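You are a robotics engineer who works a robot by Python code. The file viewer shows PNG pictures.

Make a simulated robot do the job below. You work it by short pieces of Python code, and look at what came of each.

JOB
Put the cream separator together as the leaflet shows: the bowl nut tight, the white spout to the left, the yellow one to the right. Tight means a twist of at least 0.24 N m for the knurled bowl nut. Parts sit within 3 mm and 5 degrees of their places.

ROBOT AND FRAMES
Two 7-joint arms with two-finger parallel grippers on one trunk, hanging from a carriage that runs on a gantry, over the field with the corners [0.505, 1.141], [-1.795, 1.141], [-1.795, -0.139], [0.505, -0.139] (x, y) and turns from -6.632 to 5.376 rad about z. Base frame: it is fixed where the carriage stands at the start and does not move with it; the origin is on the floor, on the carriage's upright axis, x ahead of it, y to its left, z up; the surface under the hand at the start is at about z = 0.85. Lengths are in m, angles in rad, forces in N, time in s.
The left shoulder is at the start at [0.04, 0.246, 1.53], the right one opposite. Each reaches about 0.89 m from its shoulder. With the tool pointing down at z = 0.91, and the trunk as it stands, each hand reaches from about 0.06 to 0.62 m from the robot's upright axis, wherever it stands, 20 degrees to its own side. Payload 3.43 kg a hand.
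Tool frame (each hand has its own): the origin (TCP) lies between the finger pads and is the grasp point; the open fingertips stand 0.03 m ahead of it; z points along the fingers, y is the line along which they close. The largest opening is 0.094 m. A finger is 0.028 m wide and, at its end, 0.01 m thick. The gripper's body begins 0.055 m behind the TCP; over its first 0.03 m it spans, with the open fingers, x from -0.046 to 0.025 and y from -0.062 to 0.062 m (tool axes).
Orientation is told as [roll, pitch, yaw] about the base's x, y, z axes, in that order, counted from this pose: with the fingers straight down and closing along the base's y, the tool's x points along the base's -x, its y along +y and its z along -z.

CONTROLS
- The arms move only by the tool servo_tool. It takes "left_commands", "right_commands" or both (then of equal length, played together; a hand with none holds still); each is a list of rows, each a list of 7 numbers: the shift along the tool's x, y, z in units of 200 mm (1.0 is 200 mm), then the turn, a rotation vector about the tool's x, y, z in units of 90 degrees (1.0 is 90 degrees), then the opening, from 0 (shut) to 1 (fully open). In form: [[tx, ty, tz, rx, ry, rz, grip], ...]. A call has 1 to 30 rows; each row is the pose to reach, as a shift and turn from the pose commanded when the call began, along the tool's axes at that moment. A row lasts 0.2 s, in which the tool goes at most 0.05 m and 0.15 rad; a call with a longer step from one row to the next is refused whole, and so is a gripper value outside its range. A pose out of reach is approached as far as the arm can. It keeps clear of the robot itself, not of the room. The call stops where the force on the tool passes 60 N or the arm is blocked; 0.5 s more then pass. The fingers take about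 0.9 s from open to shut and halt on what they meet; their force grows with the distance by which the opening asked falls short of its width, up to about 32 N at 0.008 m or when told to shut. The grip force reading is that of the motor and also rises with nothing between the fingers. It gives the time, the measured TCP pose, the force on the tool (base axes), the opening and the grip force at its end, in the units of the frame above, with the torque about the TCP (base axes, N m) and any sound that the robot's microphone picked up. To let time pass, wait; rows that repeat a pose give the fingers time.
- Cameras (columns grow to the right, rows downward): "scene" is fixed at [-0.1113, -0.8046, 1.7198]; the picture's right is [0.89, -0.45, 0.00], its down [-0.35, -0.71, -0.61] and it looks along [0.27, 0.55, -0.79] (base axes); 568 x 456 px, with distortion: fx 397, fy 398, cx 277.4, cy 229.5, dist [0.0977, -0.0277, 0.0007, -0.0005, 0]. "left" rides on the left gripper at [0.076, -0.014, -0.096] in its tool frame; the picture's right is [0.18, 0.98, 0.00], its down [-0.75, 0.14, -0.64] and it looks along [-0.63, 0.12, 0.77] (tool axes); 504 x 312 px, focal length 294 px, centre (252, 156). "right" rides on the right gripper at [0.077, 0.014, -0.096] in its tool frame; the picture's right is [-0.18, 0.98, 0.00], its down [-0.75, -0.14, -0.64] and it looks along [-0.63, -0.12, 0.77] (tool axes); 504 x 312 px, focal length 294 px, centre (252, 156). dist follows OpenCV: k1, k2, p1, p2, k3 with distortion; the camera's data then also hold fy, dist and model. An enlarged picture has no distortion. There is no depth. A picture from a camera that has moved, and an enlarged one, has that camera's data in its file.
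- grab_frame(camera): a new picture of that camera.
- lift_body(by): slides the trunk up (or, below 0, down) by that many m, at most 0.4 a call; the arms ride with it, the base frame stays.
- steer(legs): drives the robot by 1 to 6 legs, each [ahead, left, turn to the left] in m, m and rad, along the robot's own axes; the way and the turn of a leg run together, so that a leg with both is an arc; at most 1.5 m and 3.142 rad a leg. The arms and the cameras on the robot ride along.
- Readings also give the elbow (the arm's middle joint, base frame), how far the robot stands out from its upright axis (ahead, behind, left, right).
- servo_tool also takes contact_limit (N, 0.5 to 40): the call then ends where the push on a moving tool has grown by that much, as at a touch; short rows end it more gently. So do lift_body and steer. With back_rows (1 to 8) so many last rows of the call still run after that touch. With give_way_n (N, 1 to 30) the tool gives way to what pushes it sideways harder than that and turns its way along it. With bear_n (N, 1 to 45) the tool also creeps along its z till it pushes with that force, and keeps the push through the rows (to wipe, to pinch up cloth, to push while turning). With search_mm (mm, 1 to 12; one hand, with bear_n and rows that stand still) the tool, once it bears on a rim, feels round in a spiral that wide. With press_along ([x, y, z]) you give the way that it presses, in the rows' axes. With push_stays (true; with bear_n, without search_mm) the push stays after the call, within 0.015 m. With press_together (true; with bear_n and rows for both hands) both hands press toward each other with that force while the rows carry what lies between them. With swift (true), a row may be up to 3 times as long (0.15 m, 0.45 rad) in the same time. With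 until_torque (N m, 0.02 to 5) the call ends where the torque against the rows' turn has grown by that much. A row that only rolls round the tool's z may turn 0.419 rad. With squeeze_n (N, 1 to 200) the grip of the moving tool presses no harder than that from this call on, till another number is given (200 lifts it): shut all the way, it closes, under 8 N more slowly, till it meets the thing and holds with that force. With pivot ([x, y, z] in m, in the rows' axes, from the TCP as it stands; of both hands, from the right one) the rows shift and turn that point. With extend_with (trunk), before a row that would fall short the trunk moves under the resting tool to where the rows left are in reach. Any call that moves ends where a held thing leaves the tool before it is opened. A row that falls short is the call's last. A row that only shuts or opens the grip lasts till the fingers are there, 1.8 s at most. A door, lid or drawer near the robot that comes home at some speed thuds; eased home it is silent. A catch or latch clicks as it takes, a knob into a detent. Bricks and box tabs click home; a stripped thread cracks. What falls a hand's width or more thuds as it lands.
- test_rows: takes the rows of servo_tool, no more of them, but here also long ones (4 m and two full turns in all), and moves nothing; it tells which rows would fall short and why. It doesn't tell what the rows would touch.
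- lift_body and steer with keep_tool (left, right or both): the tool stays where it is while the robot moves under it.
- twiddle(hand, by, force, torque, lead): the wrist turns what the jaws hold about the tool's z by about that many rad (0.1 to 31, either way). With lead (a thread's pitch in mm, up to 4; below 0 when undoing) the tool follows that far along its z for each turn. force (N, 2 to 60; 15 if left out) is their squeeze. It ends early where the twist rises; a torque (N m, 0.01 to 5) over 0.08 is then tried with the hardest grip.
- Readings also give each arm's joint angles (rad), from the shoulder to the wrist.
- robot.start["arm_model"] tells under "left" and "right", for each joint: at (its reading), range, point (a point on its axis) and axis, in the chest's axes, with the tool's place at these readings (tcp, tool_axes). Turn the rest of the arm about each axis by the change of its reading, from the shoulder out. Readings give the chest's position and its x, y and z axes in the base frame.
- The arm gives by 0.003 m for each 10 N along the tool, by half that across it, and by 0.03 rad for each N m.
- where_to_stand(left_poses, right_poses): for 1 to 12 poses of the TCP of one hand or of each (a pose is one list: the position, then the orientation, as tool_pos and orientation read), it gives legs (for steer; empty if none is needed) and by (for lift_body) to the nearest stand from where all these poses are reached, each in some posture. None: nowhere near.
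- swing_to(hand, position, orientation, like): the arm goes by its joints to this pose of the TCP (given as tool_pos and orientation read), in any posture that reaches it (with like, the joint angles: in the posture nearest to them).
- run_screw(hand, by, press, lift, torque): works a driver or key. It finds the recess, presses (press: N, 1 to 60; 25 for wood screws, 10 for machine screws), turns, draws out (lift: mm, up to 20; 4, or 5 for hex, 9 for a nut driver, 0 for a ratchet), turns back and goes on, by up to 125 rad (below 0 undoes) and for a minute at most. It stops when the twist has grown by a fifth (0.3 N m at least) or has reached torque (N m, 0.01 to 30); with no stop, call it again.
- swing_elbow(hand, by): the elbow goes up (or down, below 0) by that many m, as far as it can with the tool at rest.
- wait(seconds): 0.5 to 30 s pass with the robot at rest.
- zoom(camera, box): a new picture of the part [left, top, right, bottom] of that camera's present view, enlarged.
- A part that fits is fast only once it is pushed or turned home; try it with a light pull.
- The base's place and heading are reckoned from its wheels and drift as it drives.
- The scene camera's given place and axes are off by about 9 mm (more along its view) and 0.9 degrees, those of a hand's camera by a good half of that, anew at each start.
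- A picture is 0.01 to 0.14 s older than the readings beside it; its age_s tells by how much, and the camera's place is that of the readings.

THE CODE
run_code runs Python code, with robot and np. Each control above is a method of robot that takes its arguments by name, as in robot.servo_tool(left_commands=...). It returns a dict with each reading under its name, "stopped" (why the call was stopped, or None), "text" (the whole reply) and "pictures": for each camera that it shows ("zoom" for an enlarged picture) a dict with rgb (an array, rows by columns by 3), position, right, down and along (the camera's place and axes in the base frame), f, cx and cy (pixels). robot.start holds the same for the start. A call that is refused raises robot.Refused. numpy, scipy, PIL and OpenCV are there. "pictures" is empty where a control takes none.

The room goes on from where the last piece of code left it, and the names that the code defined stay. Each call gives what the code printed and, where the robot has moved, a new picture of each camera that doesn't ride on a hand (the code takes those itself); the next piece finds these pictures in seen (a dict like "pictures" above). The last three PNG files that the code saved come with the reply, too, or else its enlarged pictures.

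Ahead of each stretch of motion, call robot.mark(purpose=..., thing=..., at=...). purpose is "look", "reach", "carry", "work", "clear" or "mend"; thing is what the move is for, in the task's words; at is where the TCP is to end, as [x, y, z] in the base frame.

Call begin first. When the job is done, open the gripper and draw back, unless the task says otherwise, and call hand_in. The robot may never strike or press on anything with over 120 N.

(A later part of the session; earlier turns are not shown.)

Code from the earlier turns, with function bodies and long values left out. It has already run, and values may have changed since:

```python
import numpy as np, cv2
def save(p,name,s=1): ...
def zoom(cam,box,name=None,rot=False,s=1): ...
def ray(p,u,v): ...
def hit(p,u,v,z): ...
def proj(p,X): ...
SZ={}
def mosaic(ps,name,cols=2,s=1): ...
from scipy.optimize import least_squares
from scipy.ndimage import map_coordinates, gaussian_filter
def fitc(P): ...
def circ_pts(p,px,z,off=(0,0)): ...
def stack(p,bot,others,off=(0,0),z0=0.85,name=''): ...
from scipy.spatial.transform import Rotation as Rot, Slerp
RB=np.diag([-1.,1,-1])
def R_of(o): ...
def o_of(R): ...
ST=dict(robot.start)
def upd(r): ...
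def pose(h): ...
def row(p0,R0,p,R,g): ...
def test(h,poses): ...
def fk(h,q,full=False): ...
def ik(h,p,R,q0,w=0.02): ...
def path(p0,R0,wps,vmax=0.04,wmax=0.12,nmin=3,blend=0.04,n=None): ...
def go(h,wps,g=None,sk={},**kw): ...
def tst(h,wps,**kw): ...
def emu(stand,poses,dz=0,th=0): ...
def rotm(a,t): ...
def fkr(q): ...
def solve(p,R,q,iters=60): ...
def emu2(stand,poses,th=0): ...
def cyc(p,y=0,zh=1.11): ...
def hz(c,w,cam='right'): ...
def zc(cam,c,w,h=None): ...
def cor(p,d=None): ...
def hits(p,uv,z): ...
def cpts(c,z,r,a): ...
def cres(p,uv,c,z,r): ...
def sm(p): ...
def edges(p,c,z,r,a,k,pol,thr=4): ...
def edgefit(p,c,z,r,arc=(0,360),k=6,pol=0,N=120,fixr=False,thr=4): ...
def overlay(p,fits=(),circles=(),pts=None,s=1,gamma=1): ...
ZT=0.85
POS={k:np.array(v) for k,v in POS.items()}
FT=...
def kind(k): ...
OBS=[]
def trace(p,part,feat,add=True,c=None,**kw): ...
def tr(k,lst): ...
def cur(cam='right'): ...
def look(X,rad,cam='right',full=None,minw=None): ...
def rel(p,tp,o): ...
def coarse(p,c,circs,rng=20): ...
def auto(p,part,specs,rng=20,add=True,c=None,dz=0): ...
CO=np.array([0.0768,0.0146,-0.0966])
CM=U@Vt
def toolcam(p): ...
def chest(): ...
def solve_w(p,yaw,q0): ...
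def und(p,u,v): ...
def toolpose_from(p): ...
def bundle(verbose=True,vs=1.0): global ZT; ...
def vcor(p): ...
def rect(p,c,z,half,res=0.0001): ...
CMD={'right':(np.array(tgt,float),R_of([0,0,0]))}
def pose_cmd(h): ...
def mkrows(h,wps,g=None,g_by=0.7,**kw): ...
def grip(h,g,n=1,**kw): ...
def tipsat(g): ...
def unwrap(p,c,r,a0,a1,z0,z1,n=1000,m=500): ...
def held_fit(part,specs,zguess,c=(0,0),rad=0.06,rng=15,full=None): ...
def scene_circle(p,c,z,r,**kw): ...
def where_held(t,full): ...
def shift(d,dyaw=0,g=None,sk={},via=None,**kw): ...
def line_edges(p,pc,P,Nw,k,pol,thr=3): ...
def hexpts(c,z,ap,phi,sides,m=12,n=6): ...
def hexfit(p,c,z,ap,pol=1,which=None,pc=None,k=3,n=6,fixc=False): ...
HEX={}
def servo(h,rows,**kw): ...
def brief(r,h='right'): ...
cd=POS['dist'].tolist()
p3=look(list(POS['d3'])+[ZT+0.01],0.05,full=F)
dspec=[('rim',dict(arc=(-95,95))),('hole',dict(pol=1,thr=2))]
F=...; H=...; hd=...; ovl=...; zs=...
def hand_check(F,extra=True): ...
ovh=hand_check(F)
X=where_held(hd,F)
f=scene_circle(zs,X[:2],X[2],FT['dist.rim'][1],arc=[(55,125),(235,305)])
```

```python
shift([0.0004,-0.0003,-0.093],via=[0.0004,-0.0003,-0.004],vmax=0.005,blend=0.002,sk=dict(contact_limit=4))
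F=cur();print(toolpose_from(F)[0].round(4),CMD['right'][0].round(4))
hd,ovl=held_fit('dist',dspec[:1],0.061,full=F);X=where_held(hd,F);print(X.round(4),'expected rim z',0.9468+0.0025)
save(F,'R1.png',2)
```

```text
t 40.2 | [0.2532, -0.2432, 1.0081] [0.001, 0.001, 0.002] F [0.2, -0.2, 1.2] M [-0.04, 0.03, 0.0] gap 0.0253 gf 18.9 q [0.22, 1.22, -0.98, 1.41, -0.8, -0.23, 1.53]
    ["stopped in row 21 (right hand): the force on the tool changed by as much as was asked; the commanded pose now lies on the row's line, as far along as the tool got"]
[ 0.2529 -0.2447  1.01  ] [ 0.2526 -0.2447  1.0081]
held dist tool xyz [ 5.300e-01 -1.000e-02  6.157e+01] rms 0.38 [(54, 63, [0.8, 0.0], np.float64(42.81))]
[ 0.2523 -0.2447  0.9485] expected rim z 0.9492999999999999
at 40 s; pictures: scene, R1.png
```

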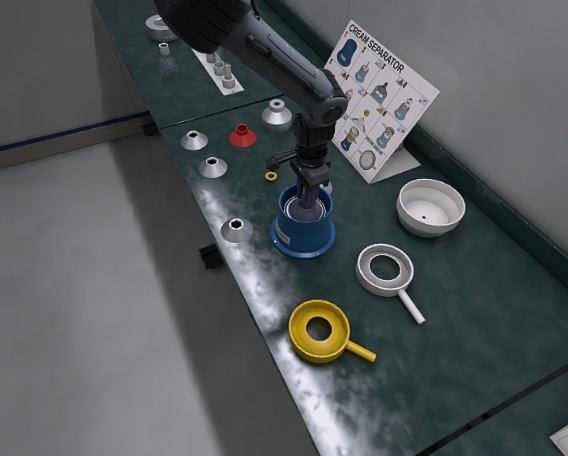

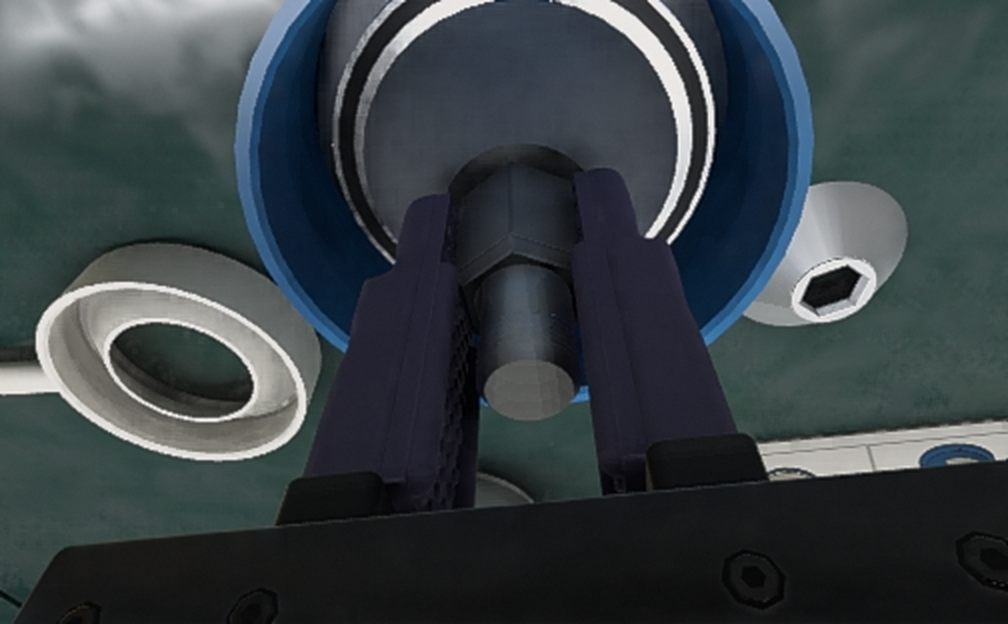

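```python
pa=look(list(POS['d4'])+[ZT+0.026],0.02,full=F,minw=50)
S=cur('scene');pb=look(list(POS['d1'])+[ZT+0.026],0.022,'scene',full=S,minw=20);pc_=look(list(POS['d1']+[0.04,-0.015])+[ZT+0.003],0.02,'scene',full=S,minw=20)
mosaic([overlay(pa,s=1.4),overlay(p3,s=1.4),overlay(pb,s=1.2),overlay(pc_,s=1.2,gamma=0.7)],'m1.png')
# silhouette of the cone in the scene views -> radius against height
for k in('d1','d2'):
    p=SZ[k];pc=cor(p);c=POS[k];a0=np.arctan2(*(pc['position'][:2]-c)[::-1])
    z=np.arange(0.020,0.029,0.00025)
    for r in(0.0187,0.019,0.0195):
        P=np.array([[c[0]+r*np.cos(a0+da),c[1]+r*np.sin(a0+da),ZT+h] for h in z for da in np.linspace(-.3,.3,9)])
        q=proj(pc,P)-0.5;v=map_coordinates(p['rgb'].astype(float).mean(2),[q[:,1],q[:,0]],order=1).reshape(len(z),-1).mean(1)
        if r==0.019: print(k,[(round(h*1000,2),int(x)) for h,x in zip(z,v)][12:])
```

```text
d1 [(np.float64(23.0), 160), (np.float64(23.25), 160), (np.float64(23.5), 159), (np.float64(23.75), 159), (np.float64(24.0), 159), (np.float64(24.25), 161), (np.float64(24.5), 165), (np.float64(24.75), 166), (np.float64(25.0), 152), (np.float64(25.25), 114), (np.float64(25.5), 73), (np.float64(25.75), 48), (np.float64(26.0), 53), (np.float64(26.25), 94), (np.float64(26.5), 144), (np.float64(26.75), 183), (np.float64(27.0), 177), (np.float64(27.25), 160), (np.float64(27.5), 151), (np.float64(27.75), 149), (np.float64(28.0), 152), (np.float64(28.25), 153), (np.float64(28.5), 153), (np.float64(28.75), 150)]
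d2 [(np.float64(23.0), 156), (np.float64(23.25), 156), (np.float64(23.5), 156), (np.float64(23.75), 156), (np.float64(24.0), 156), (np.float64(24.25), 157), (np.float64(24.5), 161), (np.float64(24.75), 160), (np.float64(25.0), 145), (np.float64(25.25), 111), (np.float64(25.5), 74), (np.float64(25.75), 54), (np.float64(26.0), 60), (np.float64(26.25), 95), (np.float64(26.5), 142), (np.float64(26.75), 177), (np.float64(27.0), 184), (np.float64(27.25), 173), (np.float64(27.5), 157), (np.float64(27.75), 152), (np.float64(28.0), 153), (np.float64(28.25), 156), (np.float64(28.5), 157), (np.float64(28.75), 157)]
at 40 s; pictures: m1.png
```

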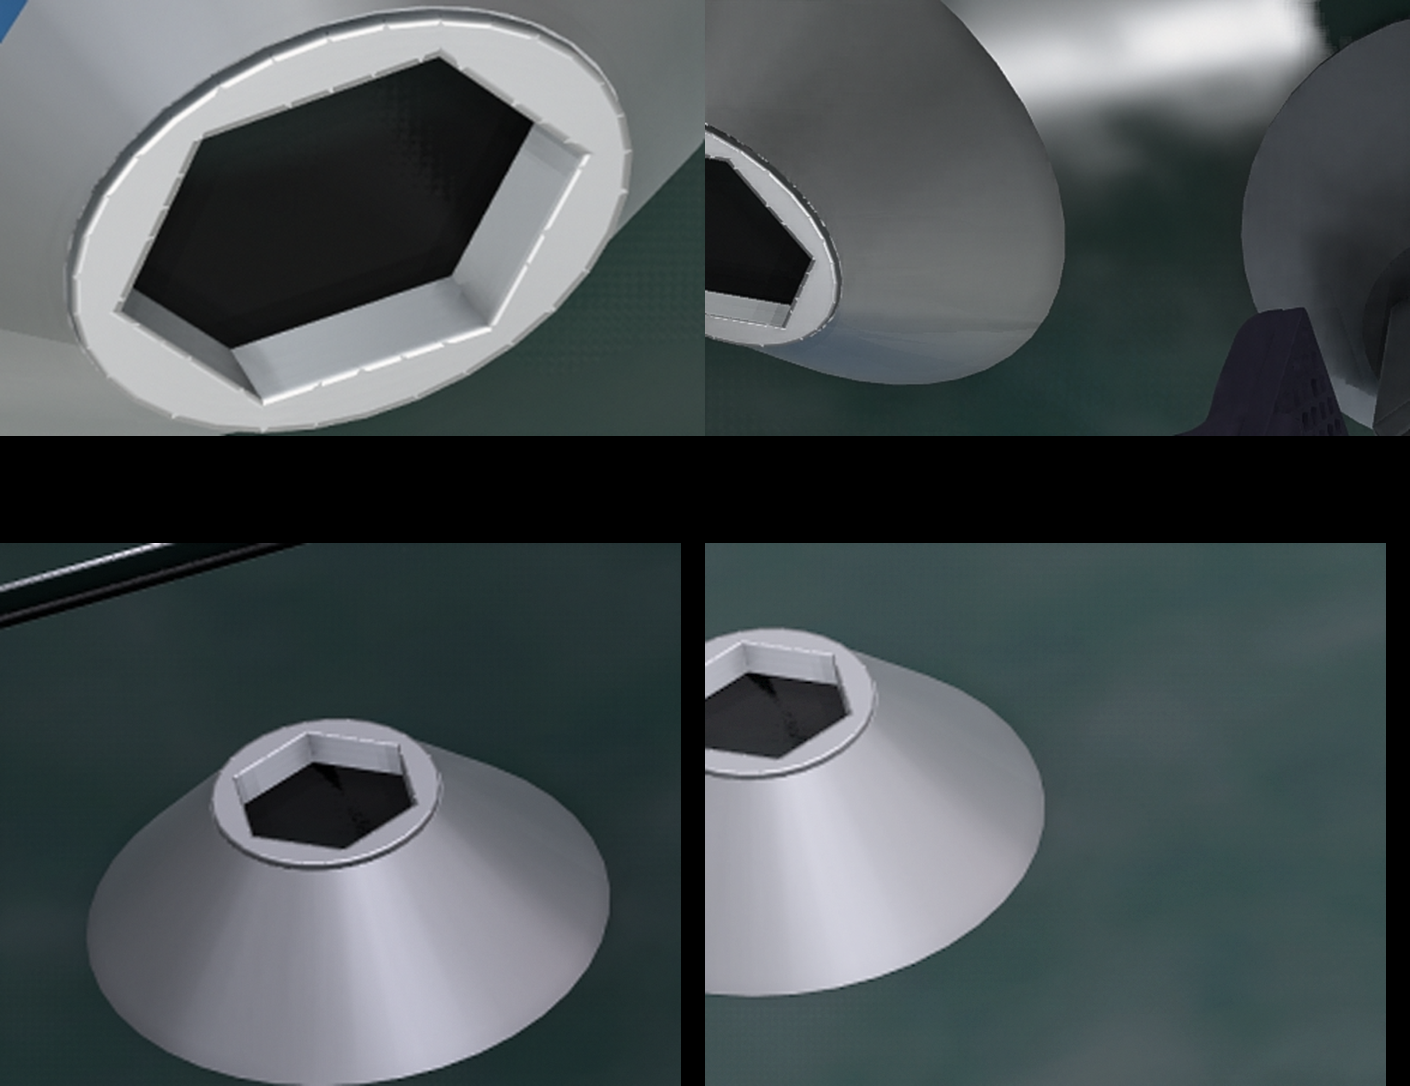

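```python
CMD['right'][0][2]=1.0093
PHI=30.1
def dyaw(k): return np.radians((HEX[k]-PHI+30)%60-30)
k='d4';c=POS[k].tolist();y=dyaw(k);H=POS['house'].tolist()
wps=[(H+[1.075],0),([0.33,-0.16,1.065],y*0.6),(c+[0.98],y),(c+[0.916],y)]
n,t=tst('right',wps,vmax=0.033);print(n,t,np.degrees(y))
if t.startswith('every'):
    robot.mark(purpose='clear',thing='distributor',at=H+[1.075])
    grip('right',0.46)
    robot.mark(purpose='reach',thing='first disc',at=c+[0.905])
    go('right',wps,vmax=0.033)
    F=cur();save(F,'R1.png',2);print(toolpose_from(F)[0].round(4),CMD['right'][0].round(4))
```

```text
14 every row is in reach -12.88090058499054
t 41.0 | [0.2532, -0.2432, 1.0081] [0.001, 0.001, 0.002] F [-0.3, -1.2, 0.0] M [-0.02, -0.01, -0.01] gap 0.0435 gf 0.1 q [0.22, 1.22, -0.98, 1.41, -0.8, -0.23, 1.53]
t 44.3 | [0.3731, -0.1134, 0.9149] [0.002, 0.0, -0.221] F [-0.4, -0.3, 0.1] M [-0.03, -0.03, -0.01] gap 0.0435 gf 0.0 q [0.49, 0.64, -1.0, 0.82, -0.83, -0.4, 1.57]
[ 0.3739 -0.113   0.9161] [ 0.3736 -0.1133  0.916 ]
at 44 s; pictures: scene, R1.png
```

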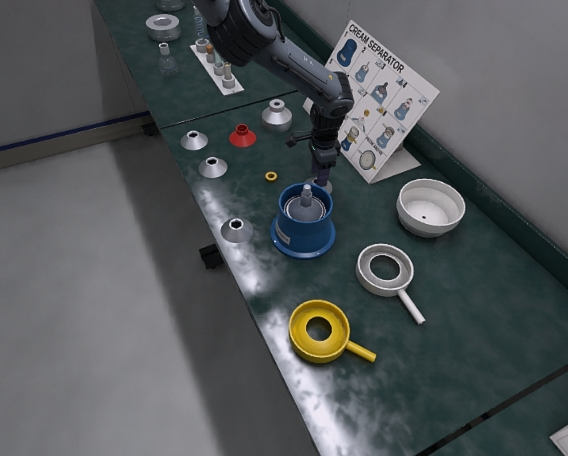

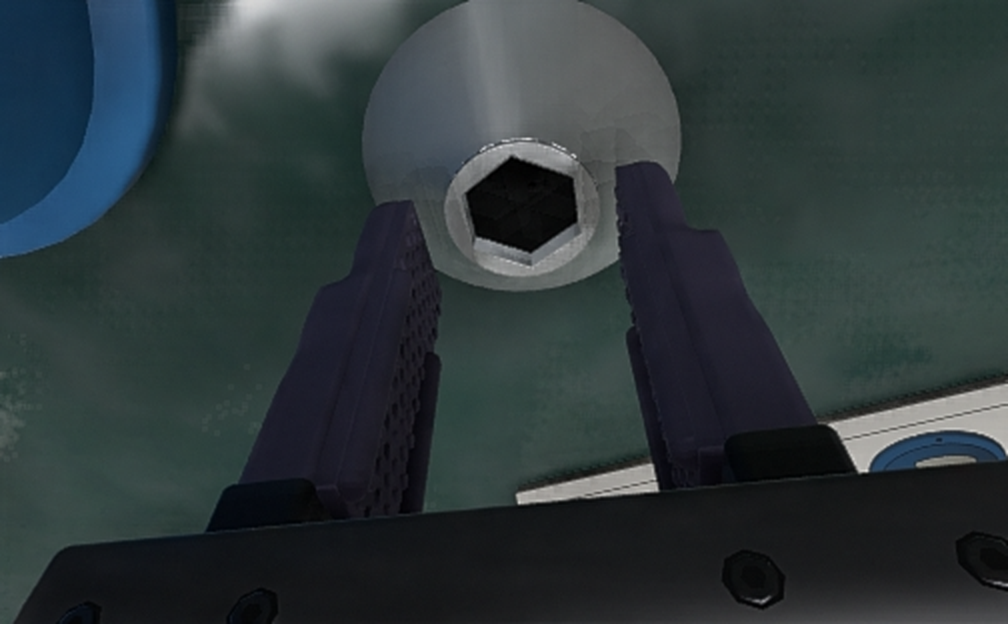

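```python
def upright(p):
    q=dict(p);q['position']=RB@CO;q['right'],q['down'],q['along']=(RB@CM).T;q.pop('view',None);return q
def disc_in_tool(zguess,full=None,c=(0,0),arc=(-92,92),hexon=True):
    """zguess: tool-z of the collar top. Returns upright-frame centre (x fwd,y left), collar-top depth, hex phi"""
    full=full or cur();tp,R=toolpose_from(full);dh=FT['disc.top'][0]-FT['disc.bot'][0]
    p=upright(look(tp+R@[-c[0],c[1],zguess+dh],0.048,full=full));r=FT['disc.bot'][1]
    z=-(zguess+dh)
    c0=coarse(p,c,[(z,r,arc,0)],14)
    f=edgefit(p,c0,z,r,arc=arc,k=5,N=200,thr=3);pc=cor(p)
    s=least_squares(lambda x:cres(pc,f['uv'],x[:2],x[2],r),np.r_[c0,z],x_scale=1e-3,loss='soft_l1');x=s.x
    out=dict(c=x[:2],z=-(x[2]+dh),ov=[overlay(p,[f])])
    txt=f"rim c={(x[:2]*1000).round(2)} collar top depth={out['z']*1000:.2f} rms={np.sqrt((s.fun**2).mean()):.2f} n={f['n']}/{f['N']}"
    if hexon:
        p2=upright(look(tp+R@[-x[0],x[1],out['z']],0.021,full=full))
        h=hexfit(p2,x[:2],-out['z'],0.0138,pc=cor(p2),which=lambda a:a<100,k=4)
        out['phi']=h['phi'];out['hc']=h['c'];out['ov'].append(overlay(p2,[h],circles=[(x[:2],-out['z'],0.0187)]))
        txt+=f" | hex c={(h['c']*1000).round(2)} AF={h['ap']*2000:.2f} phi={h['phi']:.1f} n={h['n']} mad={h['rms']:.2f}"
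    print(txt);return out
D=disc_in_tool(0.0387,full=F);mosaic(D['ov'],'m1.png',s=1.3)
```

```text
rim c=[-0.5   0.33] collar top depth=37.89 rms=0.22 n=80/102 | hex c=[-0.43  0.3 ] AF=27.22 phi=29.7 n=48 mad=0.03
at 44 s; pictures: m1.png
```

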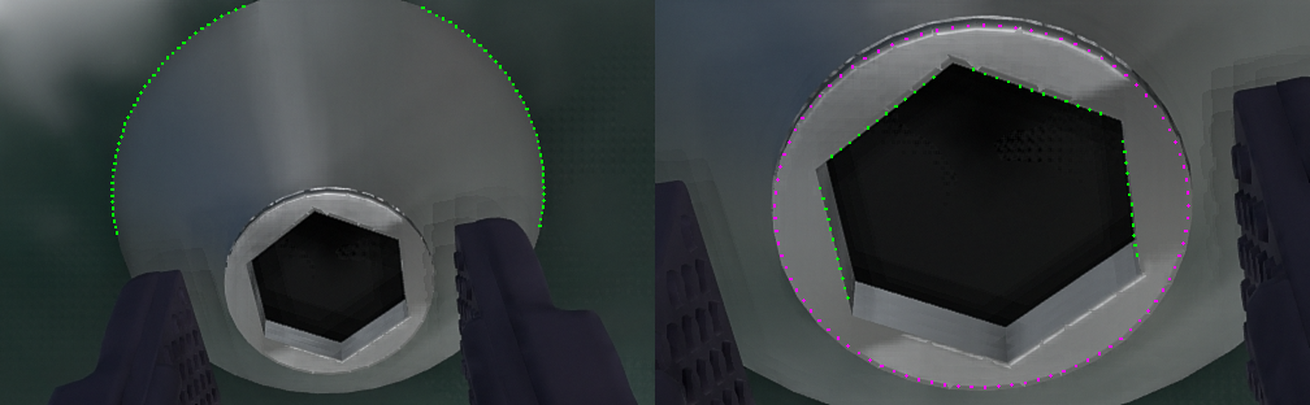

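```python
def trows(pts,g):
    """pts in upright tool frame (x fwd, y left, z up), metres"""
    gs=g if np.ndim(g) else [g]*len(pts)
    return [[-p[0]/0.2,p[1]/0.2,-p[2]/0.2,0,0,0,float(gg)] for p,gg in zip(pts,gs)]
dx,dy=D['c']
zs_=[0.003,0.006,0.0085,0.010,0.011,0.0118,0.0126,0.0134,0.0142,0.015]
servo('right',trows([(dx,dy,-z) for z in zs_],0.46),contact_limit=1.5)
F=cur();D=disc_in_tool(0.025,full=F);mosaic(D['ov'],'m1.png',s=1.3);print(CMD['right'][0].round(4))
```

```text
t 46.9 | [0.3734, -0.1128, 0.9022] [0.002, 0.0, -0.221] F [0.9, -0.1, 0.7] M [-0.01, 0.01, -0.04] gap 0.0437 gf 0.3 q [0.5, 0.6, -1.01, 0.74, -0.8, -0.38, 1.53]
    ["stopped in row 10 (right hand): the force on the tool changed by as much as was asked; the commanded pose now lies on the row's line, as far along as the tool got"]
rim c=[0.65 0.06] collar top depth=25.15 rms=0.19 n=102/102 | hex c=[0.74 0.01] AF=27.21 phi=29.8 n=47 mad=0.03
[ 0.3732 -0.1129  0.9022]
at 47 s; pictures: scene, m1.png
```

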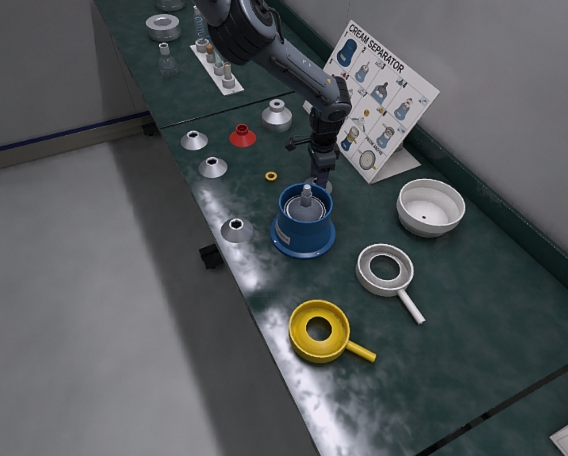

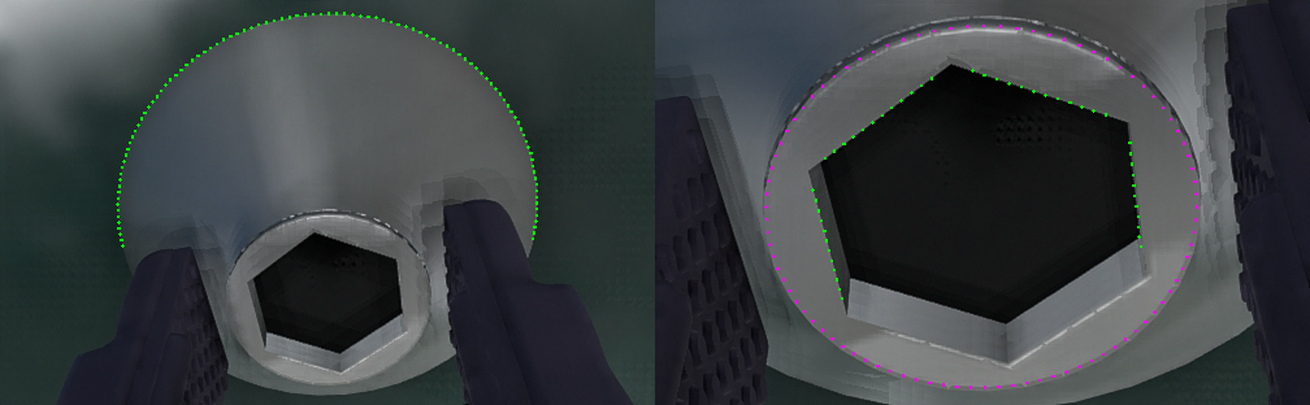

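```python
servo('right',trows([(0.0004,0,0.0026)],0.46))
F=cur();D=disc_in_tool(0.0278,full=F,hexon=False)
if 0.0272<D['z']<0.02815:
    grip('right',0.0,squeeze_n=7)
    F=cur();D=disc_in_tool(0.0278,full=F);mosaic(D['ov'],'m1.png',s=1.3)
```

```text
t 47.4 | [0.3719, -0.1141, 0.9038] [0.002, 0.0, -0.221] F [-0.6, 0.2, 0.3] M [-0.01, -0.02, 0.0] gap 0.0433 gf 0.0 q [0.5, 0.6, -1.01, 0.75, -0.81, -0.38, 1.54]
rim c=[0.78 0.13] collar top depth=27.13 rms=0.20 n=102/102
at 47 s; pictures: scene, 266_zoom.png
```

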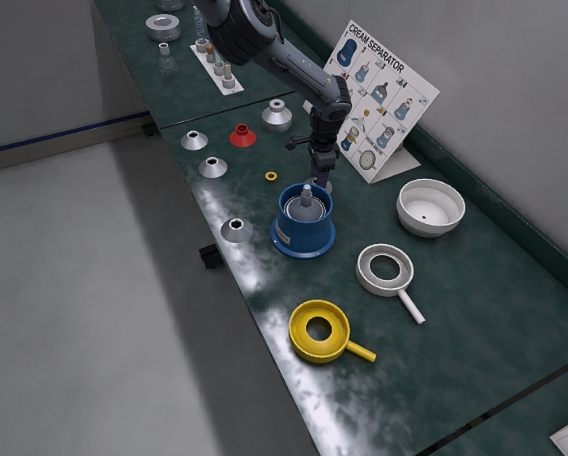

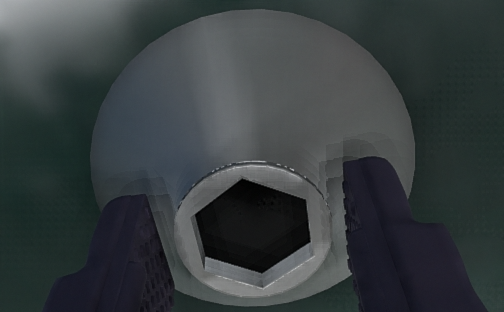

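```python
servo('right',trows([(0,0,0.0006),(0,0,0.0006)],[0.46,0.0]),squeeze_n=7)
F=cur();D=disc_in_tool(0.0278,full=F);mosaic(D['ov'],'m1.png',s=1.3)
```

```text
t 48.9 | [0.3743, -0.1125, 0.9057] [0.0, 0.001, -0.229] F [0.1, -0.6, 0.3] M [-0.01, -0.02, -0.01] gap 0.0373 gf 8.2 q [0.5, 0.61, -1.0, 0.76, -0.81, -0.39, 1.54]
rim c=[-0.41  0.03] collar top depth=28.38 rms=0.19 n=93/102 | hex c=[-0.32 -0.  ] AF=27.28 phi=30.5 n=48 mad=0.03
at 49 s; pictures: scene, m1.png
```

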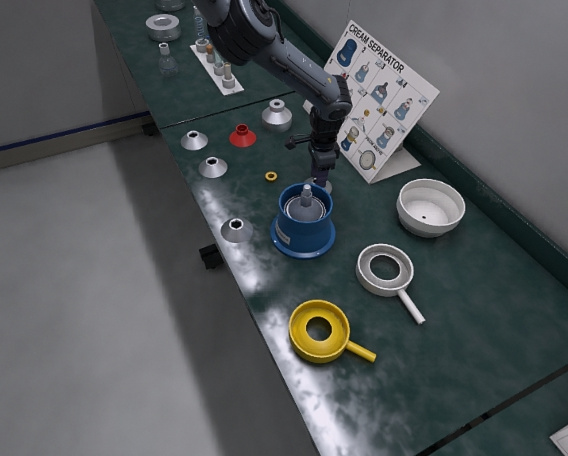

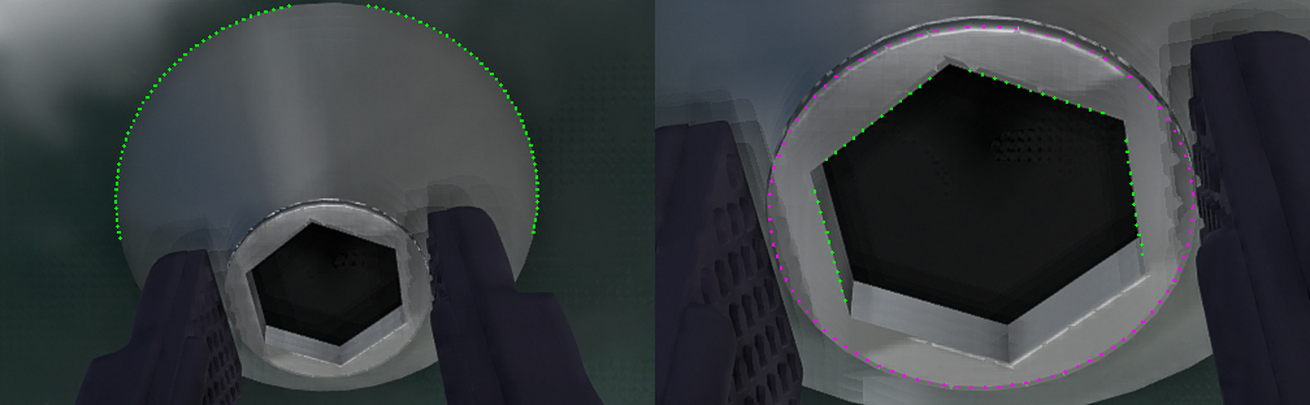

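```python
robot.mark(purpose='carry',thing='first disc',at=H+[1.005])
servo('right',trows([(0,0,z) for z in(0.001,0.004,0.009,0.012)],0.0))
F=cur();D=disc_in_tool(0.0284,full=F);mosaic(D['ov'],'m1.png',s=1.3)
```

```text
t 50.0 | [0.3724, -0.1132, 0.9168] [0.0, 0.001, -0.229] F [0.7, 0.2, -1.1] M [-0.05, 0.0, -0.01] gap 0.0373 gf 7.6 q [0.48, 0.64, -0.99, 0.84, -0.84, -0.41, 1.58]
rim c=[-0.48  0.1 ] collar top depth=28.31 rms=0.19 n=93/102 | hex c=[-0.38  0.06] AF=27.26 phi=30.3 n=46 mad=0.03
at 50 s; pictures: scene, m1.png
```

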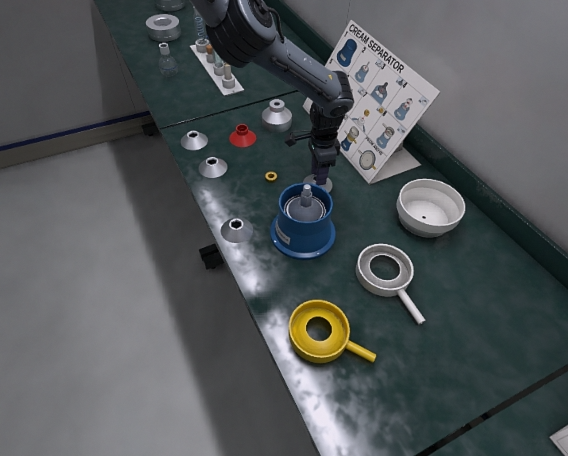

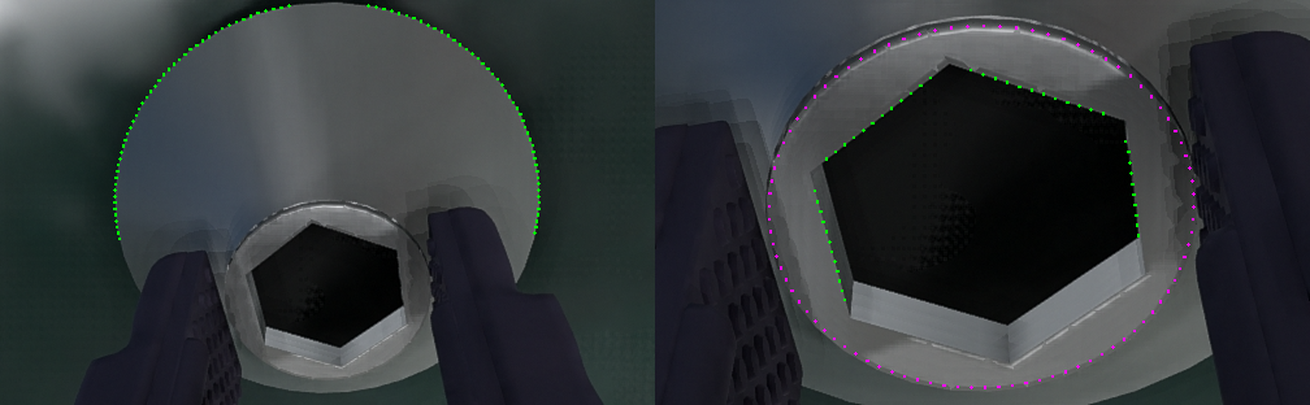

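```python
def to_stack(c_held,yaw=0.0,zhi=1.10,zend=1.046,vmax=0.026,zup=1.0):
    p0,R0=CMD['right'];Hh=POS['house']-Rot.from_euler('z',yaw).as_matrix()[:2,:2]@np.array(c_held)
    d=p0[:2]-Hh;L=np.linalg.norm(d);m=Hh+d/L*min(0.11,L*0.7);y0=o_of(R0)[2]
    wps=[(list(p0[:2])+[max(p0[2]+0.02,0.96 if L>0.25 else zup)],y0),(list(m)+[zhi],yaw+(y0-yaw)*0.25),(list(Hh)+[zhi+0.004],yaw),(list(Hh)+[zend],yaw)]
    n,t=tst('right',wps,vmax=vmax,blend=0.02);print(n,t)
    assert t.startswith('every')
    return go('right',wps,vmax=vmax,blend=0.02)
to_stack(D['c'],yaw=np.radians(PHI-D['phi']))
F=cur();save(F,'R1.png',2);D=disc_in_tool(0.0284,full=F)
S=cur('scene');zs=look(H+[1.0],0.06,'scene',full=S);save(zs,'z1.png',2);print(CMD['right'][0].round(4))
```

```text
18 every row is in reach
t 54.1 | [0.2528, -0.243, 1.0468] [0.004, 0.001, -0.009] F [-0.4, 1.1, -0.4] M [0.02, -0.05, -0.01] gap 0.0373 gf 7.9 q [0.18, 1.3, -0.89, 1.53, -0.85, -0.24, 1.6]
rim c=[-0.53 -0.04] collar top depth=28.16 rms=0.24 n=84/102 | hex c=[-0.41  0.01] AF=27.34 phi=30.3 n=46 mad=0.02
[ 0.2525 -0.2443  1.046 ]
at 54 s; pictures: scene, R1.png, z1.png
```

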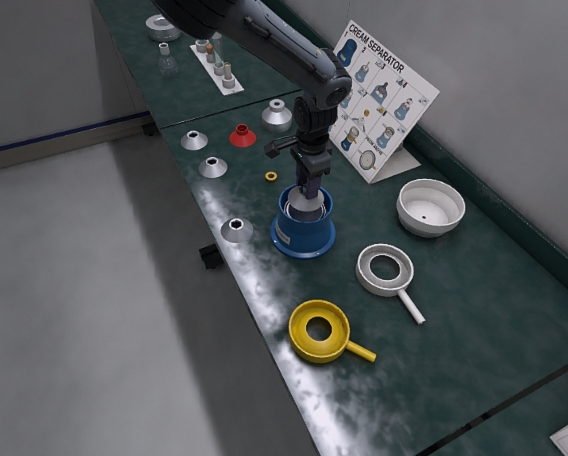

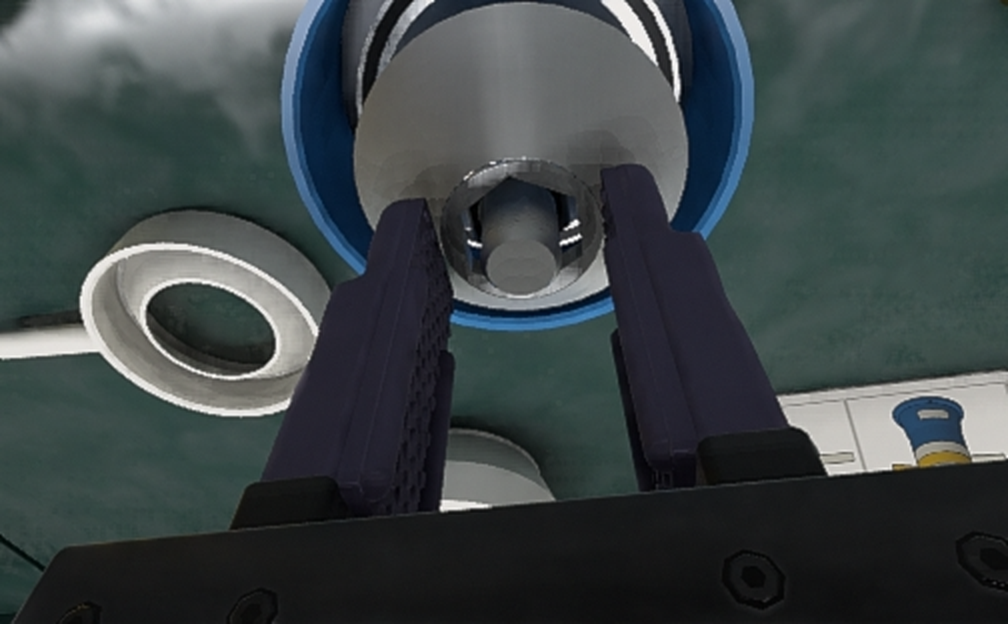

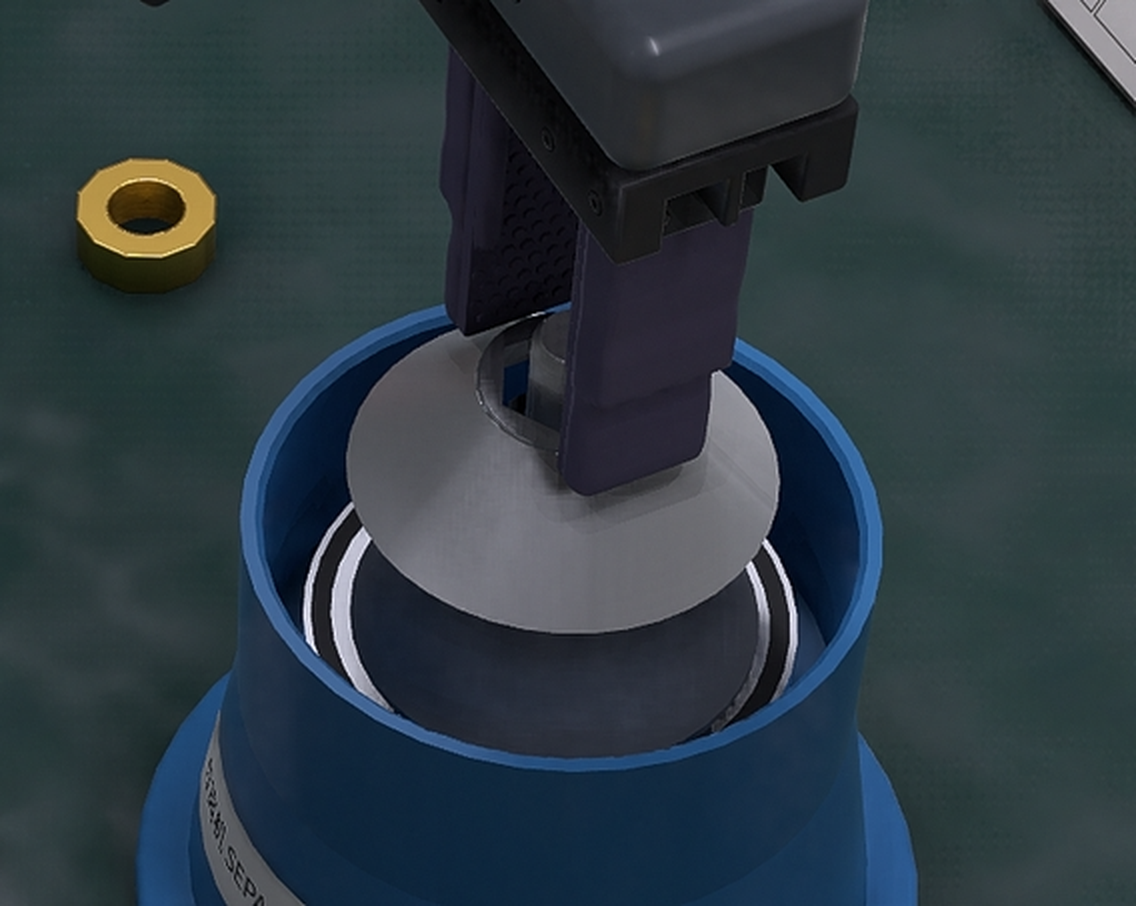

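```python
def stack_in_tool(full,stud=True,arc=[(70,140),(220,290)]):
    tp,R=toolpose_from(full);U=RB@R.T   # world -> upright tool
    X=np.r_[POS['house'],ZT+FT['house.out'][0]];u=U@(X-tp);r=FT['house.out'][1]
    p=upright(look(X,0.07,full=full));c0=coarse(p,u[:2],[(u[2],r,arc,-1)],8)
    f=edgefit(p,c0,u[2],r,arc=arc,k=3,pol=-1,N=200);pc=cor(p)
    s=least_squares(lambda x:cres(pc,f['uv'],x[:2],x[2],r),np.r_[c0,u[2]],x_scale=1e-3,loss='soft_l1');x=s.x
    out=dict(rim=x,ov=[overlay(p,[f])],pred=u)
    txt=f"housing rim {(x*1000).round(2)} (pred {(u*1000).round(1)}) n={f['n']}/{f['N']}"
    if stud:
        zst=x[2]+1.0303-X[2]
        p2=upright(look([X[0],X[1],1.0303],0.012,full=full));c1=coarse(p2,x[:2],[(zst,0.00745,(0,360),0)],12)
        f2=edgefit(p2,c1,zst,0.00745,k=4,thr=1.5)
        if f2: out['stud']=f2['c'];out['ov'].append(overlay(p2,[f2]));txt+=f" | stud {(f2['c']*1000).round(2)} r={f2['r']*1000:.2f} n={f2['n']} rms={f2['rms']:.2f}"
    print(txt);return out
K=stack_in_tool(F);mosaic(K['ov']+D['ov'],'m1.png',s=1.2)
tp,R=toolpose_from(F);zr=ZT+FT['house.out'][0]-K['rim'][2]-D['z']-0.0258
f=scene_circle(zs,H,zr,0.044,arc=(-110,110));print('disc rim by scene',f['c'].round(4),round(f['r'],4),'house',POS['house'].round(4))
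```

```text
housing rim [ -0.09  -1.13 -69.81] (pred [  0.7  -1.  -70. ]) n=56/76 | stud [-0.26 -0.13] r=7.51 n=99 rms=0.41
disc rim by scene [ 0.2514 -0.2437] 0.044 house [ 0.252  -0.2441]
at 54 s; pictures: m1.png
```

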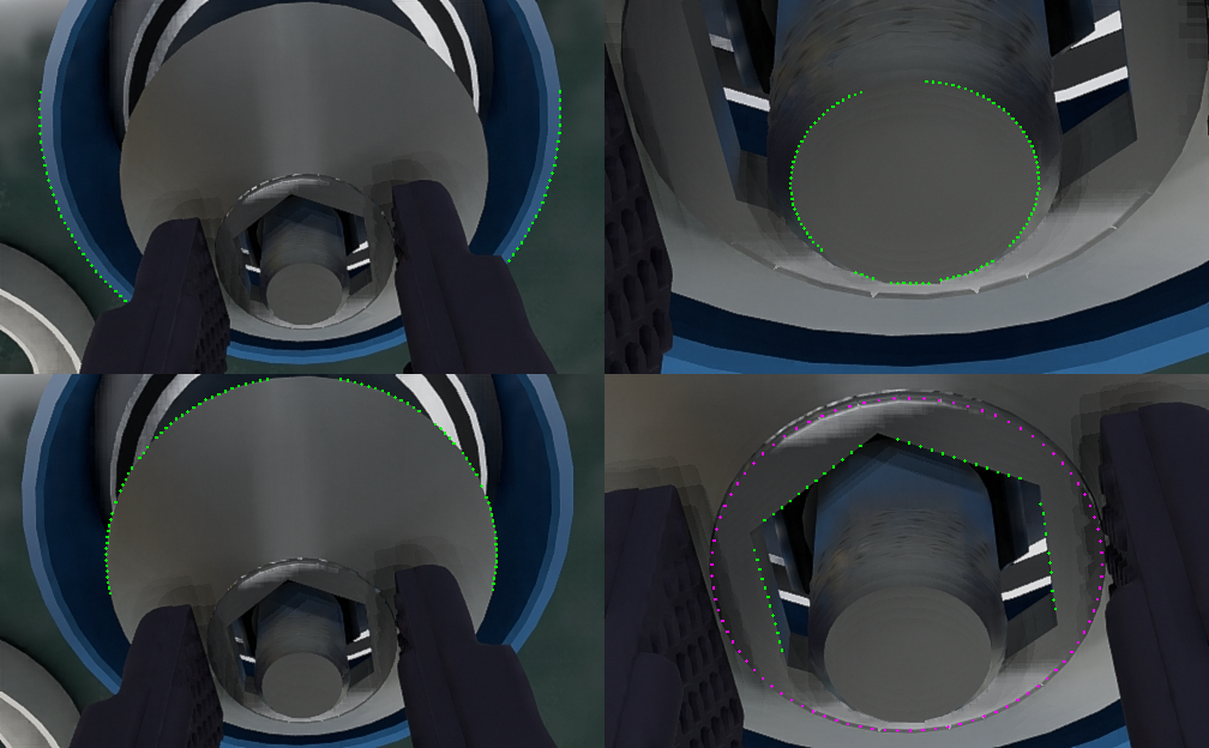

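```python
def slide_on(d,dist,cl=1.8,g=0.0,step=0.004,first=(0.002,0.004,0.006,0.008,0.0105),**kw):
    zs_=list(first)
    while zs_[-1]<dist: zs_.append(min(dist,zs_[-1]+step))
    return servo('right',trows([(d[0],d[1],-z) for z in zs_],g),contact_limit=cl,**kw)
slide_on((0.0002,-0.0004),0.046,step=0.003)
F=cur();save(F,'R1.png',2);D=disc_in_tool(0.0282,full=F,hexon=False);K=stack_in_tool(F,stud=False)
print('collar top z',round(ZT+FT['house.out'][0]-K['rim'][2]-D['z'],4))
```

```text
t 58.0 | [0.2529, -0.2442, 1.0068] [0.002, 0.001, -0.009] F [0.0, 0.0, 0.5] M [-0.01, 0.0, -0.03] gap 0.0368 gf 4.9 q [0.18, 1.2, -0.92, 1.4, -0.81, -0.24, 1.52]
    ["stopped in row 17 (right hand): the force on the tool changed by as much as was asked; the commanded pose now lies on the row's line, as far along as the tool got"]
rim c=[-0.53 -0.08] collar top depth=28.00 rms=0.31 n=83/102
housing rim [ -0.72   0.08 -29.8 ] (pred [ -1.1  -0.1 -30.1]) n=45/76
collar top z 0.9781
at 58 s; pictures: scene, R1.png
```

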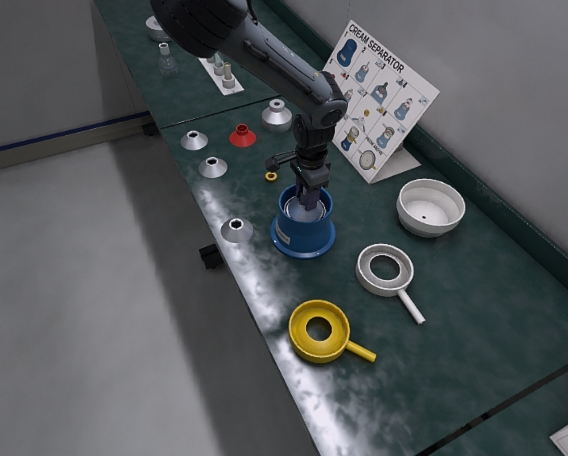

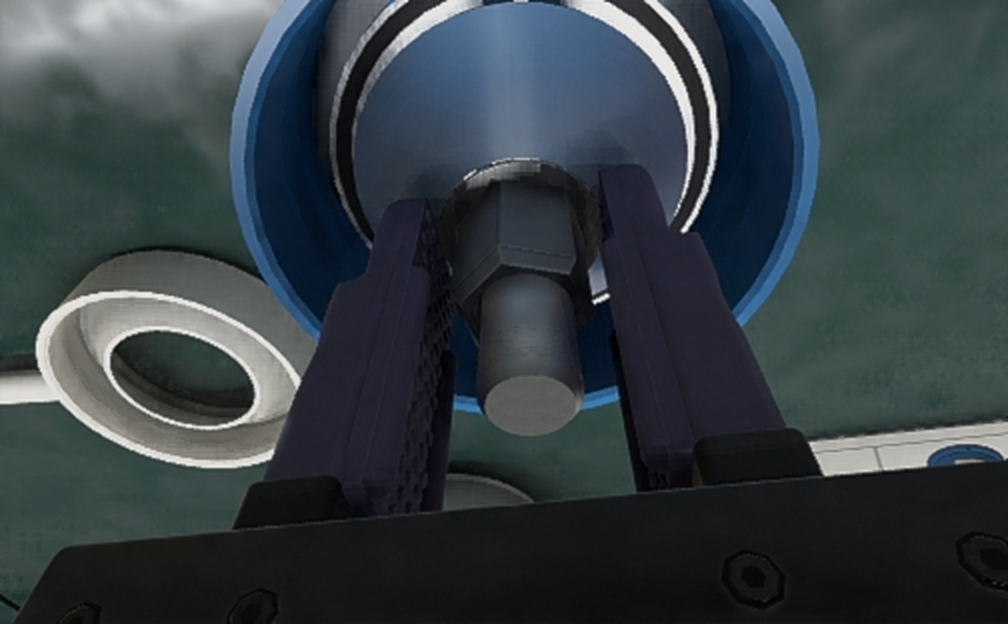

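```python
def next_part(c,y,z,name,prev,g_open=0.46,g_to=None,zclear=1.072,vmax=0.035,atz=None):
    p0,R0=CMD['right'];y0=o_of(R0)[2];c=np.array(c)
    d=c-p0[:2];L=np.linalg.norm(d);m=p0[:2]+d/L*min(0.11,L*0.6)
    wps=[(list(p0[:2])+[zclear+0.004],y0),(list(m)+[zclear],y0+(y-y0)*0.4),(list(c)+[z+0.06],y),(list(c)+[z],y)]
    n,t=tst('right',wps,vmax=vmax,blend=0.03);print(n,t,'yaw',np.degrees(y).round(1))
    assert t.startswith('every')
    robot.mark(purpose='clear',thing=prev,at=list(p0[:2])+[zclear])
    grip('right',g_open)
    robot.mark(purpose='reach',thing=name,at=list(c)+[atz or z])
    return go('right',wps,g=g_to,vmax=vmax,blend=0.03)
CMD['right'][0][2]=1.0065
next_part(POS['d3'],dyaw('d3'),0.912,'second disc','first disc',atz=0.905)
F=cur();D=disc_in_tool(0.0345,full=F);mosaic(D['ov'],'m1.png',s=1.3);print(CMD['right'][0].round(4))
S=cur('scene');zs=look(H+[0.99],0.055,'scene',full=S);save(zs,'z1.png',2)
```

```text
14 every row is in reach yaw 8.7
t 58.5 | [0.2529, -0.2442, 1.0068] [0.002, 0.001, -0.009] F [0.0, 0.6, -1.0] M [0.04, 0.0, 0.0] gap 0.0434 gf 0.1 q [0.18, 1.2, -0.92, 1.4, -0.81, -0.24, 1.52]
t 61.7 | [0.0954, -0.1566, 0.9116] [0.005, 0.0, 0.15] F [0.1, 0.2, 0.5] M [0.03, 0.0, -0.04] gap 0.0434 gf 0.0 q [-0.12, 1.11, -1.09, 1.5, -0.34, -0.39, 1.34]
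rim c=[-0.15 -0.76] collar top depth=34.79 rms=0.27 n=71/102 | hex c=[-0.01 -0.72] AF=27.33 phi=30.0 n=47 mad=0.05
[ 0.0957 -0.1574  0.912 ]
at 62 s; pictures: scene, m1.png, z1.png
```

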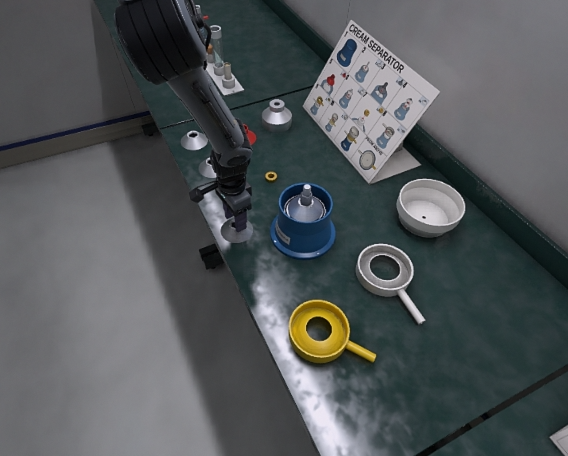

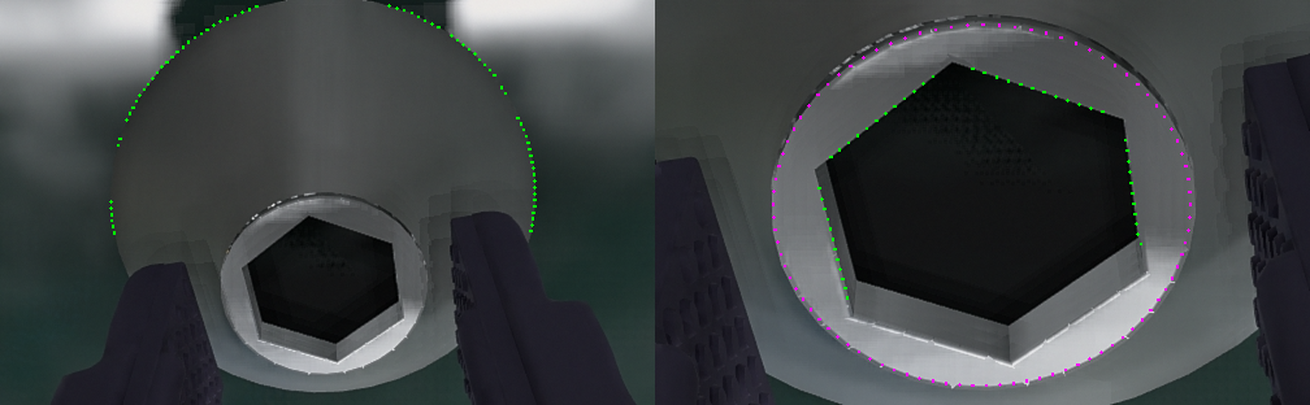

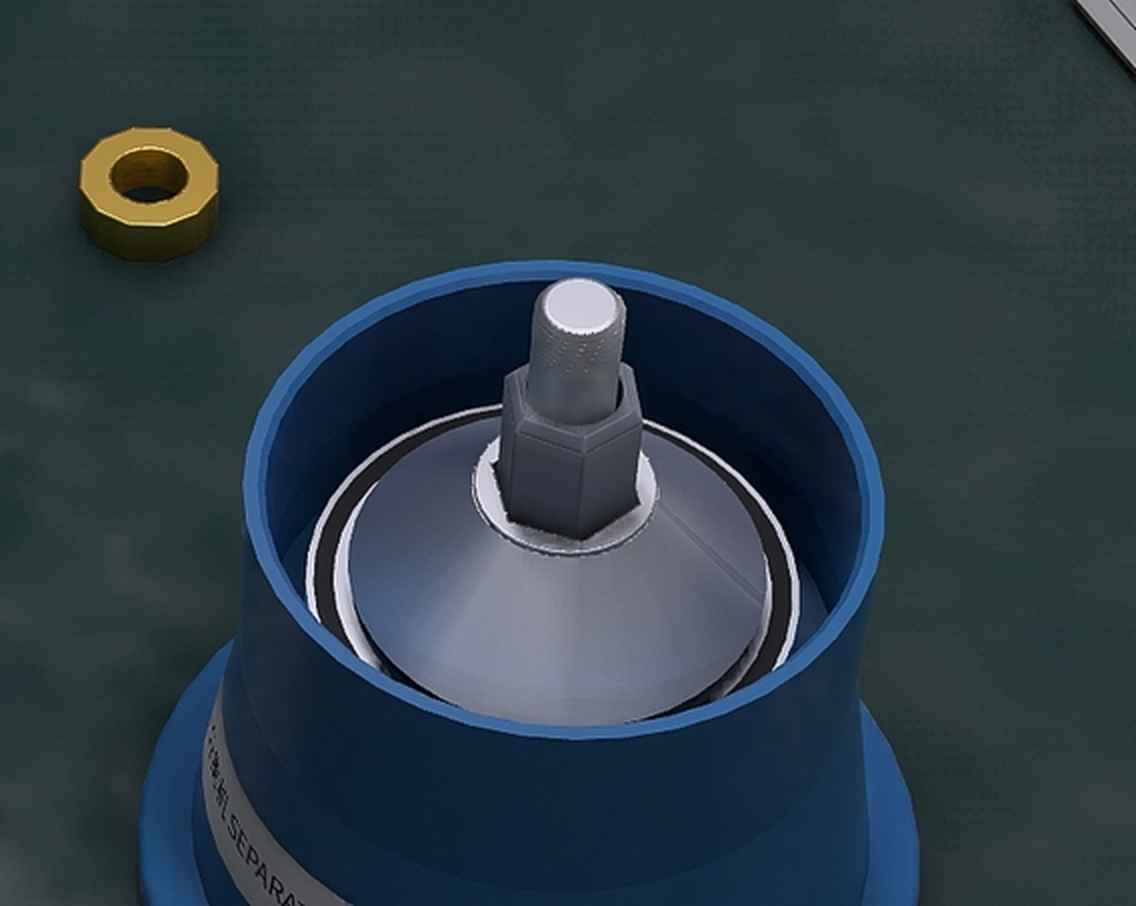

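```python
def pick_disc(D,aim=0.0276):
    dz=D['z']-aim;dx,dy=D['c']
    servo('right',trows([(dx*s,dy*s,-dz*t) for s,t in((0.8,0.45),(1,0.85),(1,1))],0.46))
    F=cur();D=disc_in_tool(aim,full=F,hexon=False)
    e=D['z']-aim;ey=D['c'][1]
    assert abs(e)<0.0015 and abs(ey)<0.0015
    e=e if abs(e)>0.00025 else 0;ey=ey if abs(ey)>0.0004 else 0
    if e or ey: servo('right',trows([(0,ey,-e),(0,ey,-e)],[0.46,0.0]),squeeze_n=7)
    else: grip('right',0.0,squeeze_n=7)
    F=cur();return disc_in_tool(0.028,full=F)
D=pick_disc(D);mosaic(D['ov'],'m1.png',s=1.3)
```

```text
t 62.8 | [0.0966, -0.1572, 0.9045] [0.005, 0.0, 0.15] F [0.0, 0.0, 0.5] M [0.0, -0.01, -0.02] gap 0.0434 gf 0.1 q [-0.12, 1.09, -1.09, 1.47, -0.34, -0.38, 1.33]
rim c=[0.11 0.46] collar top depth=27.27 rms=0.27 n=98/102
t 64.2 | [0.0958, -0.1595, 0.9049] [0.003, 0.0, 0.15] F [-0.2, -1.1, 2.2] M [-0.06, 0.0, -0.05] gap 0.0374 gf 8.6 q [-0.12, 1.09, -1.09, 1.47, -0.34, -0.38, 1.33]
rim c=[ 0.31 -0.07] collar top depth=27.96 rms=0.24 n=93/102 | hex c=[ 0.47 -0.09] AF=27.35 phi=30.5 n=48 mad=0.03
at 64 s; pictures: scene, m1.png
```

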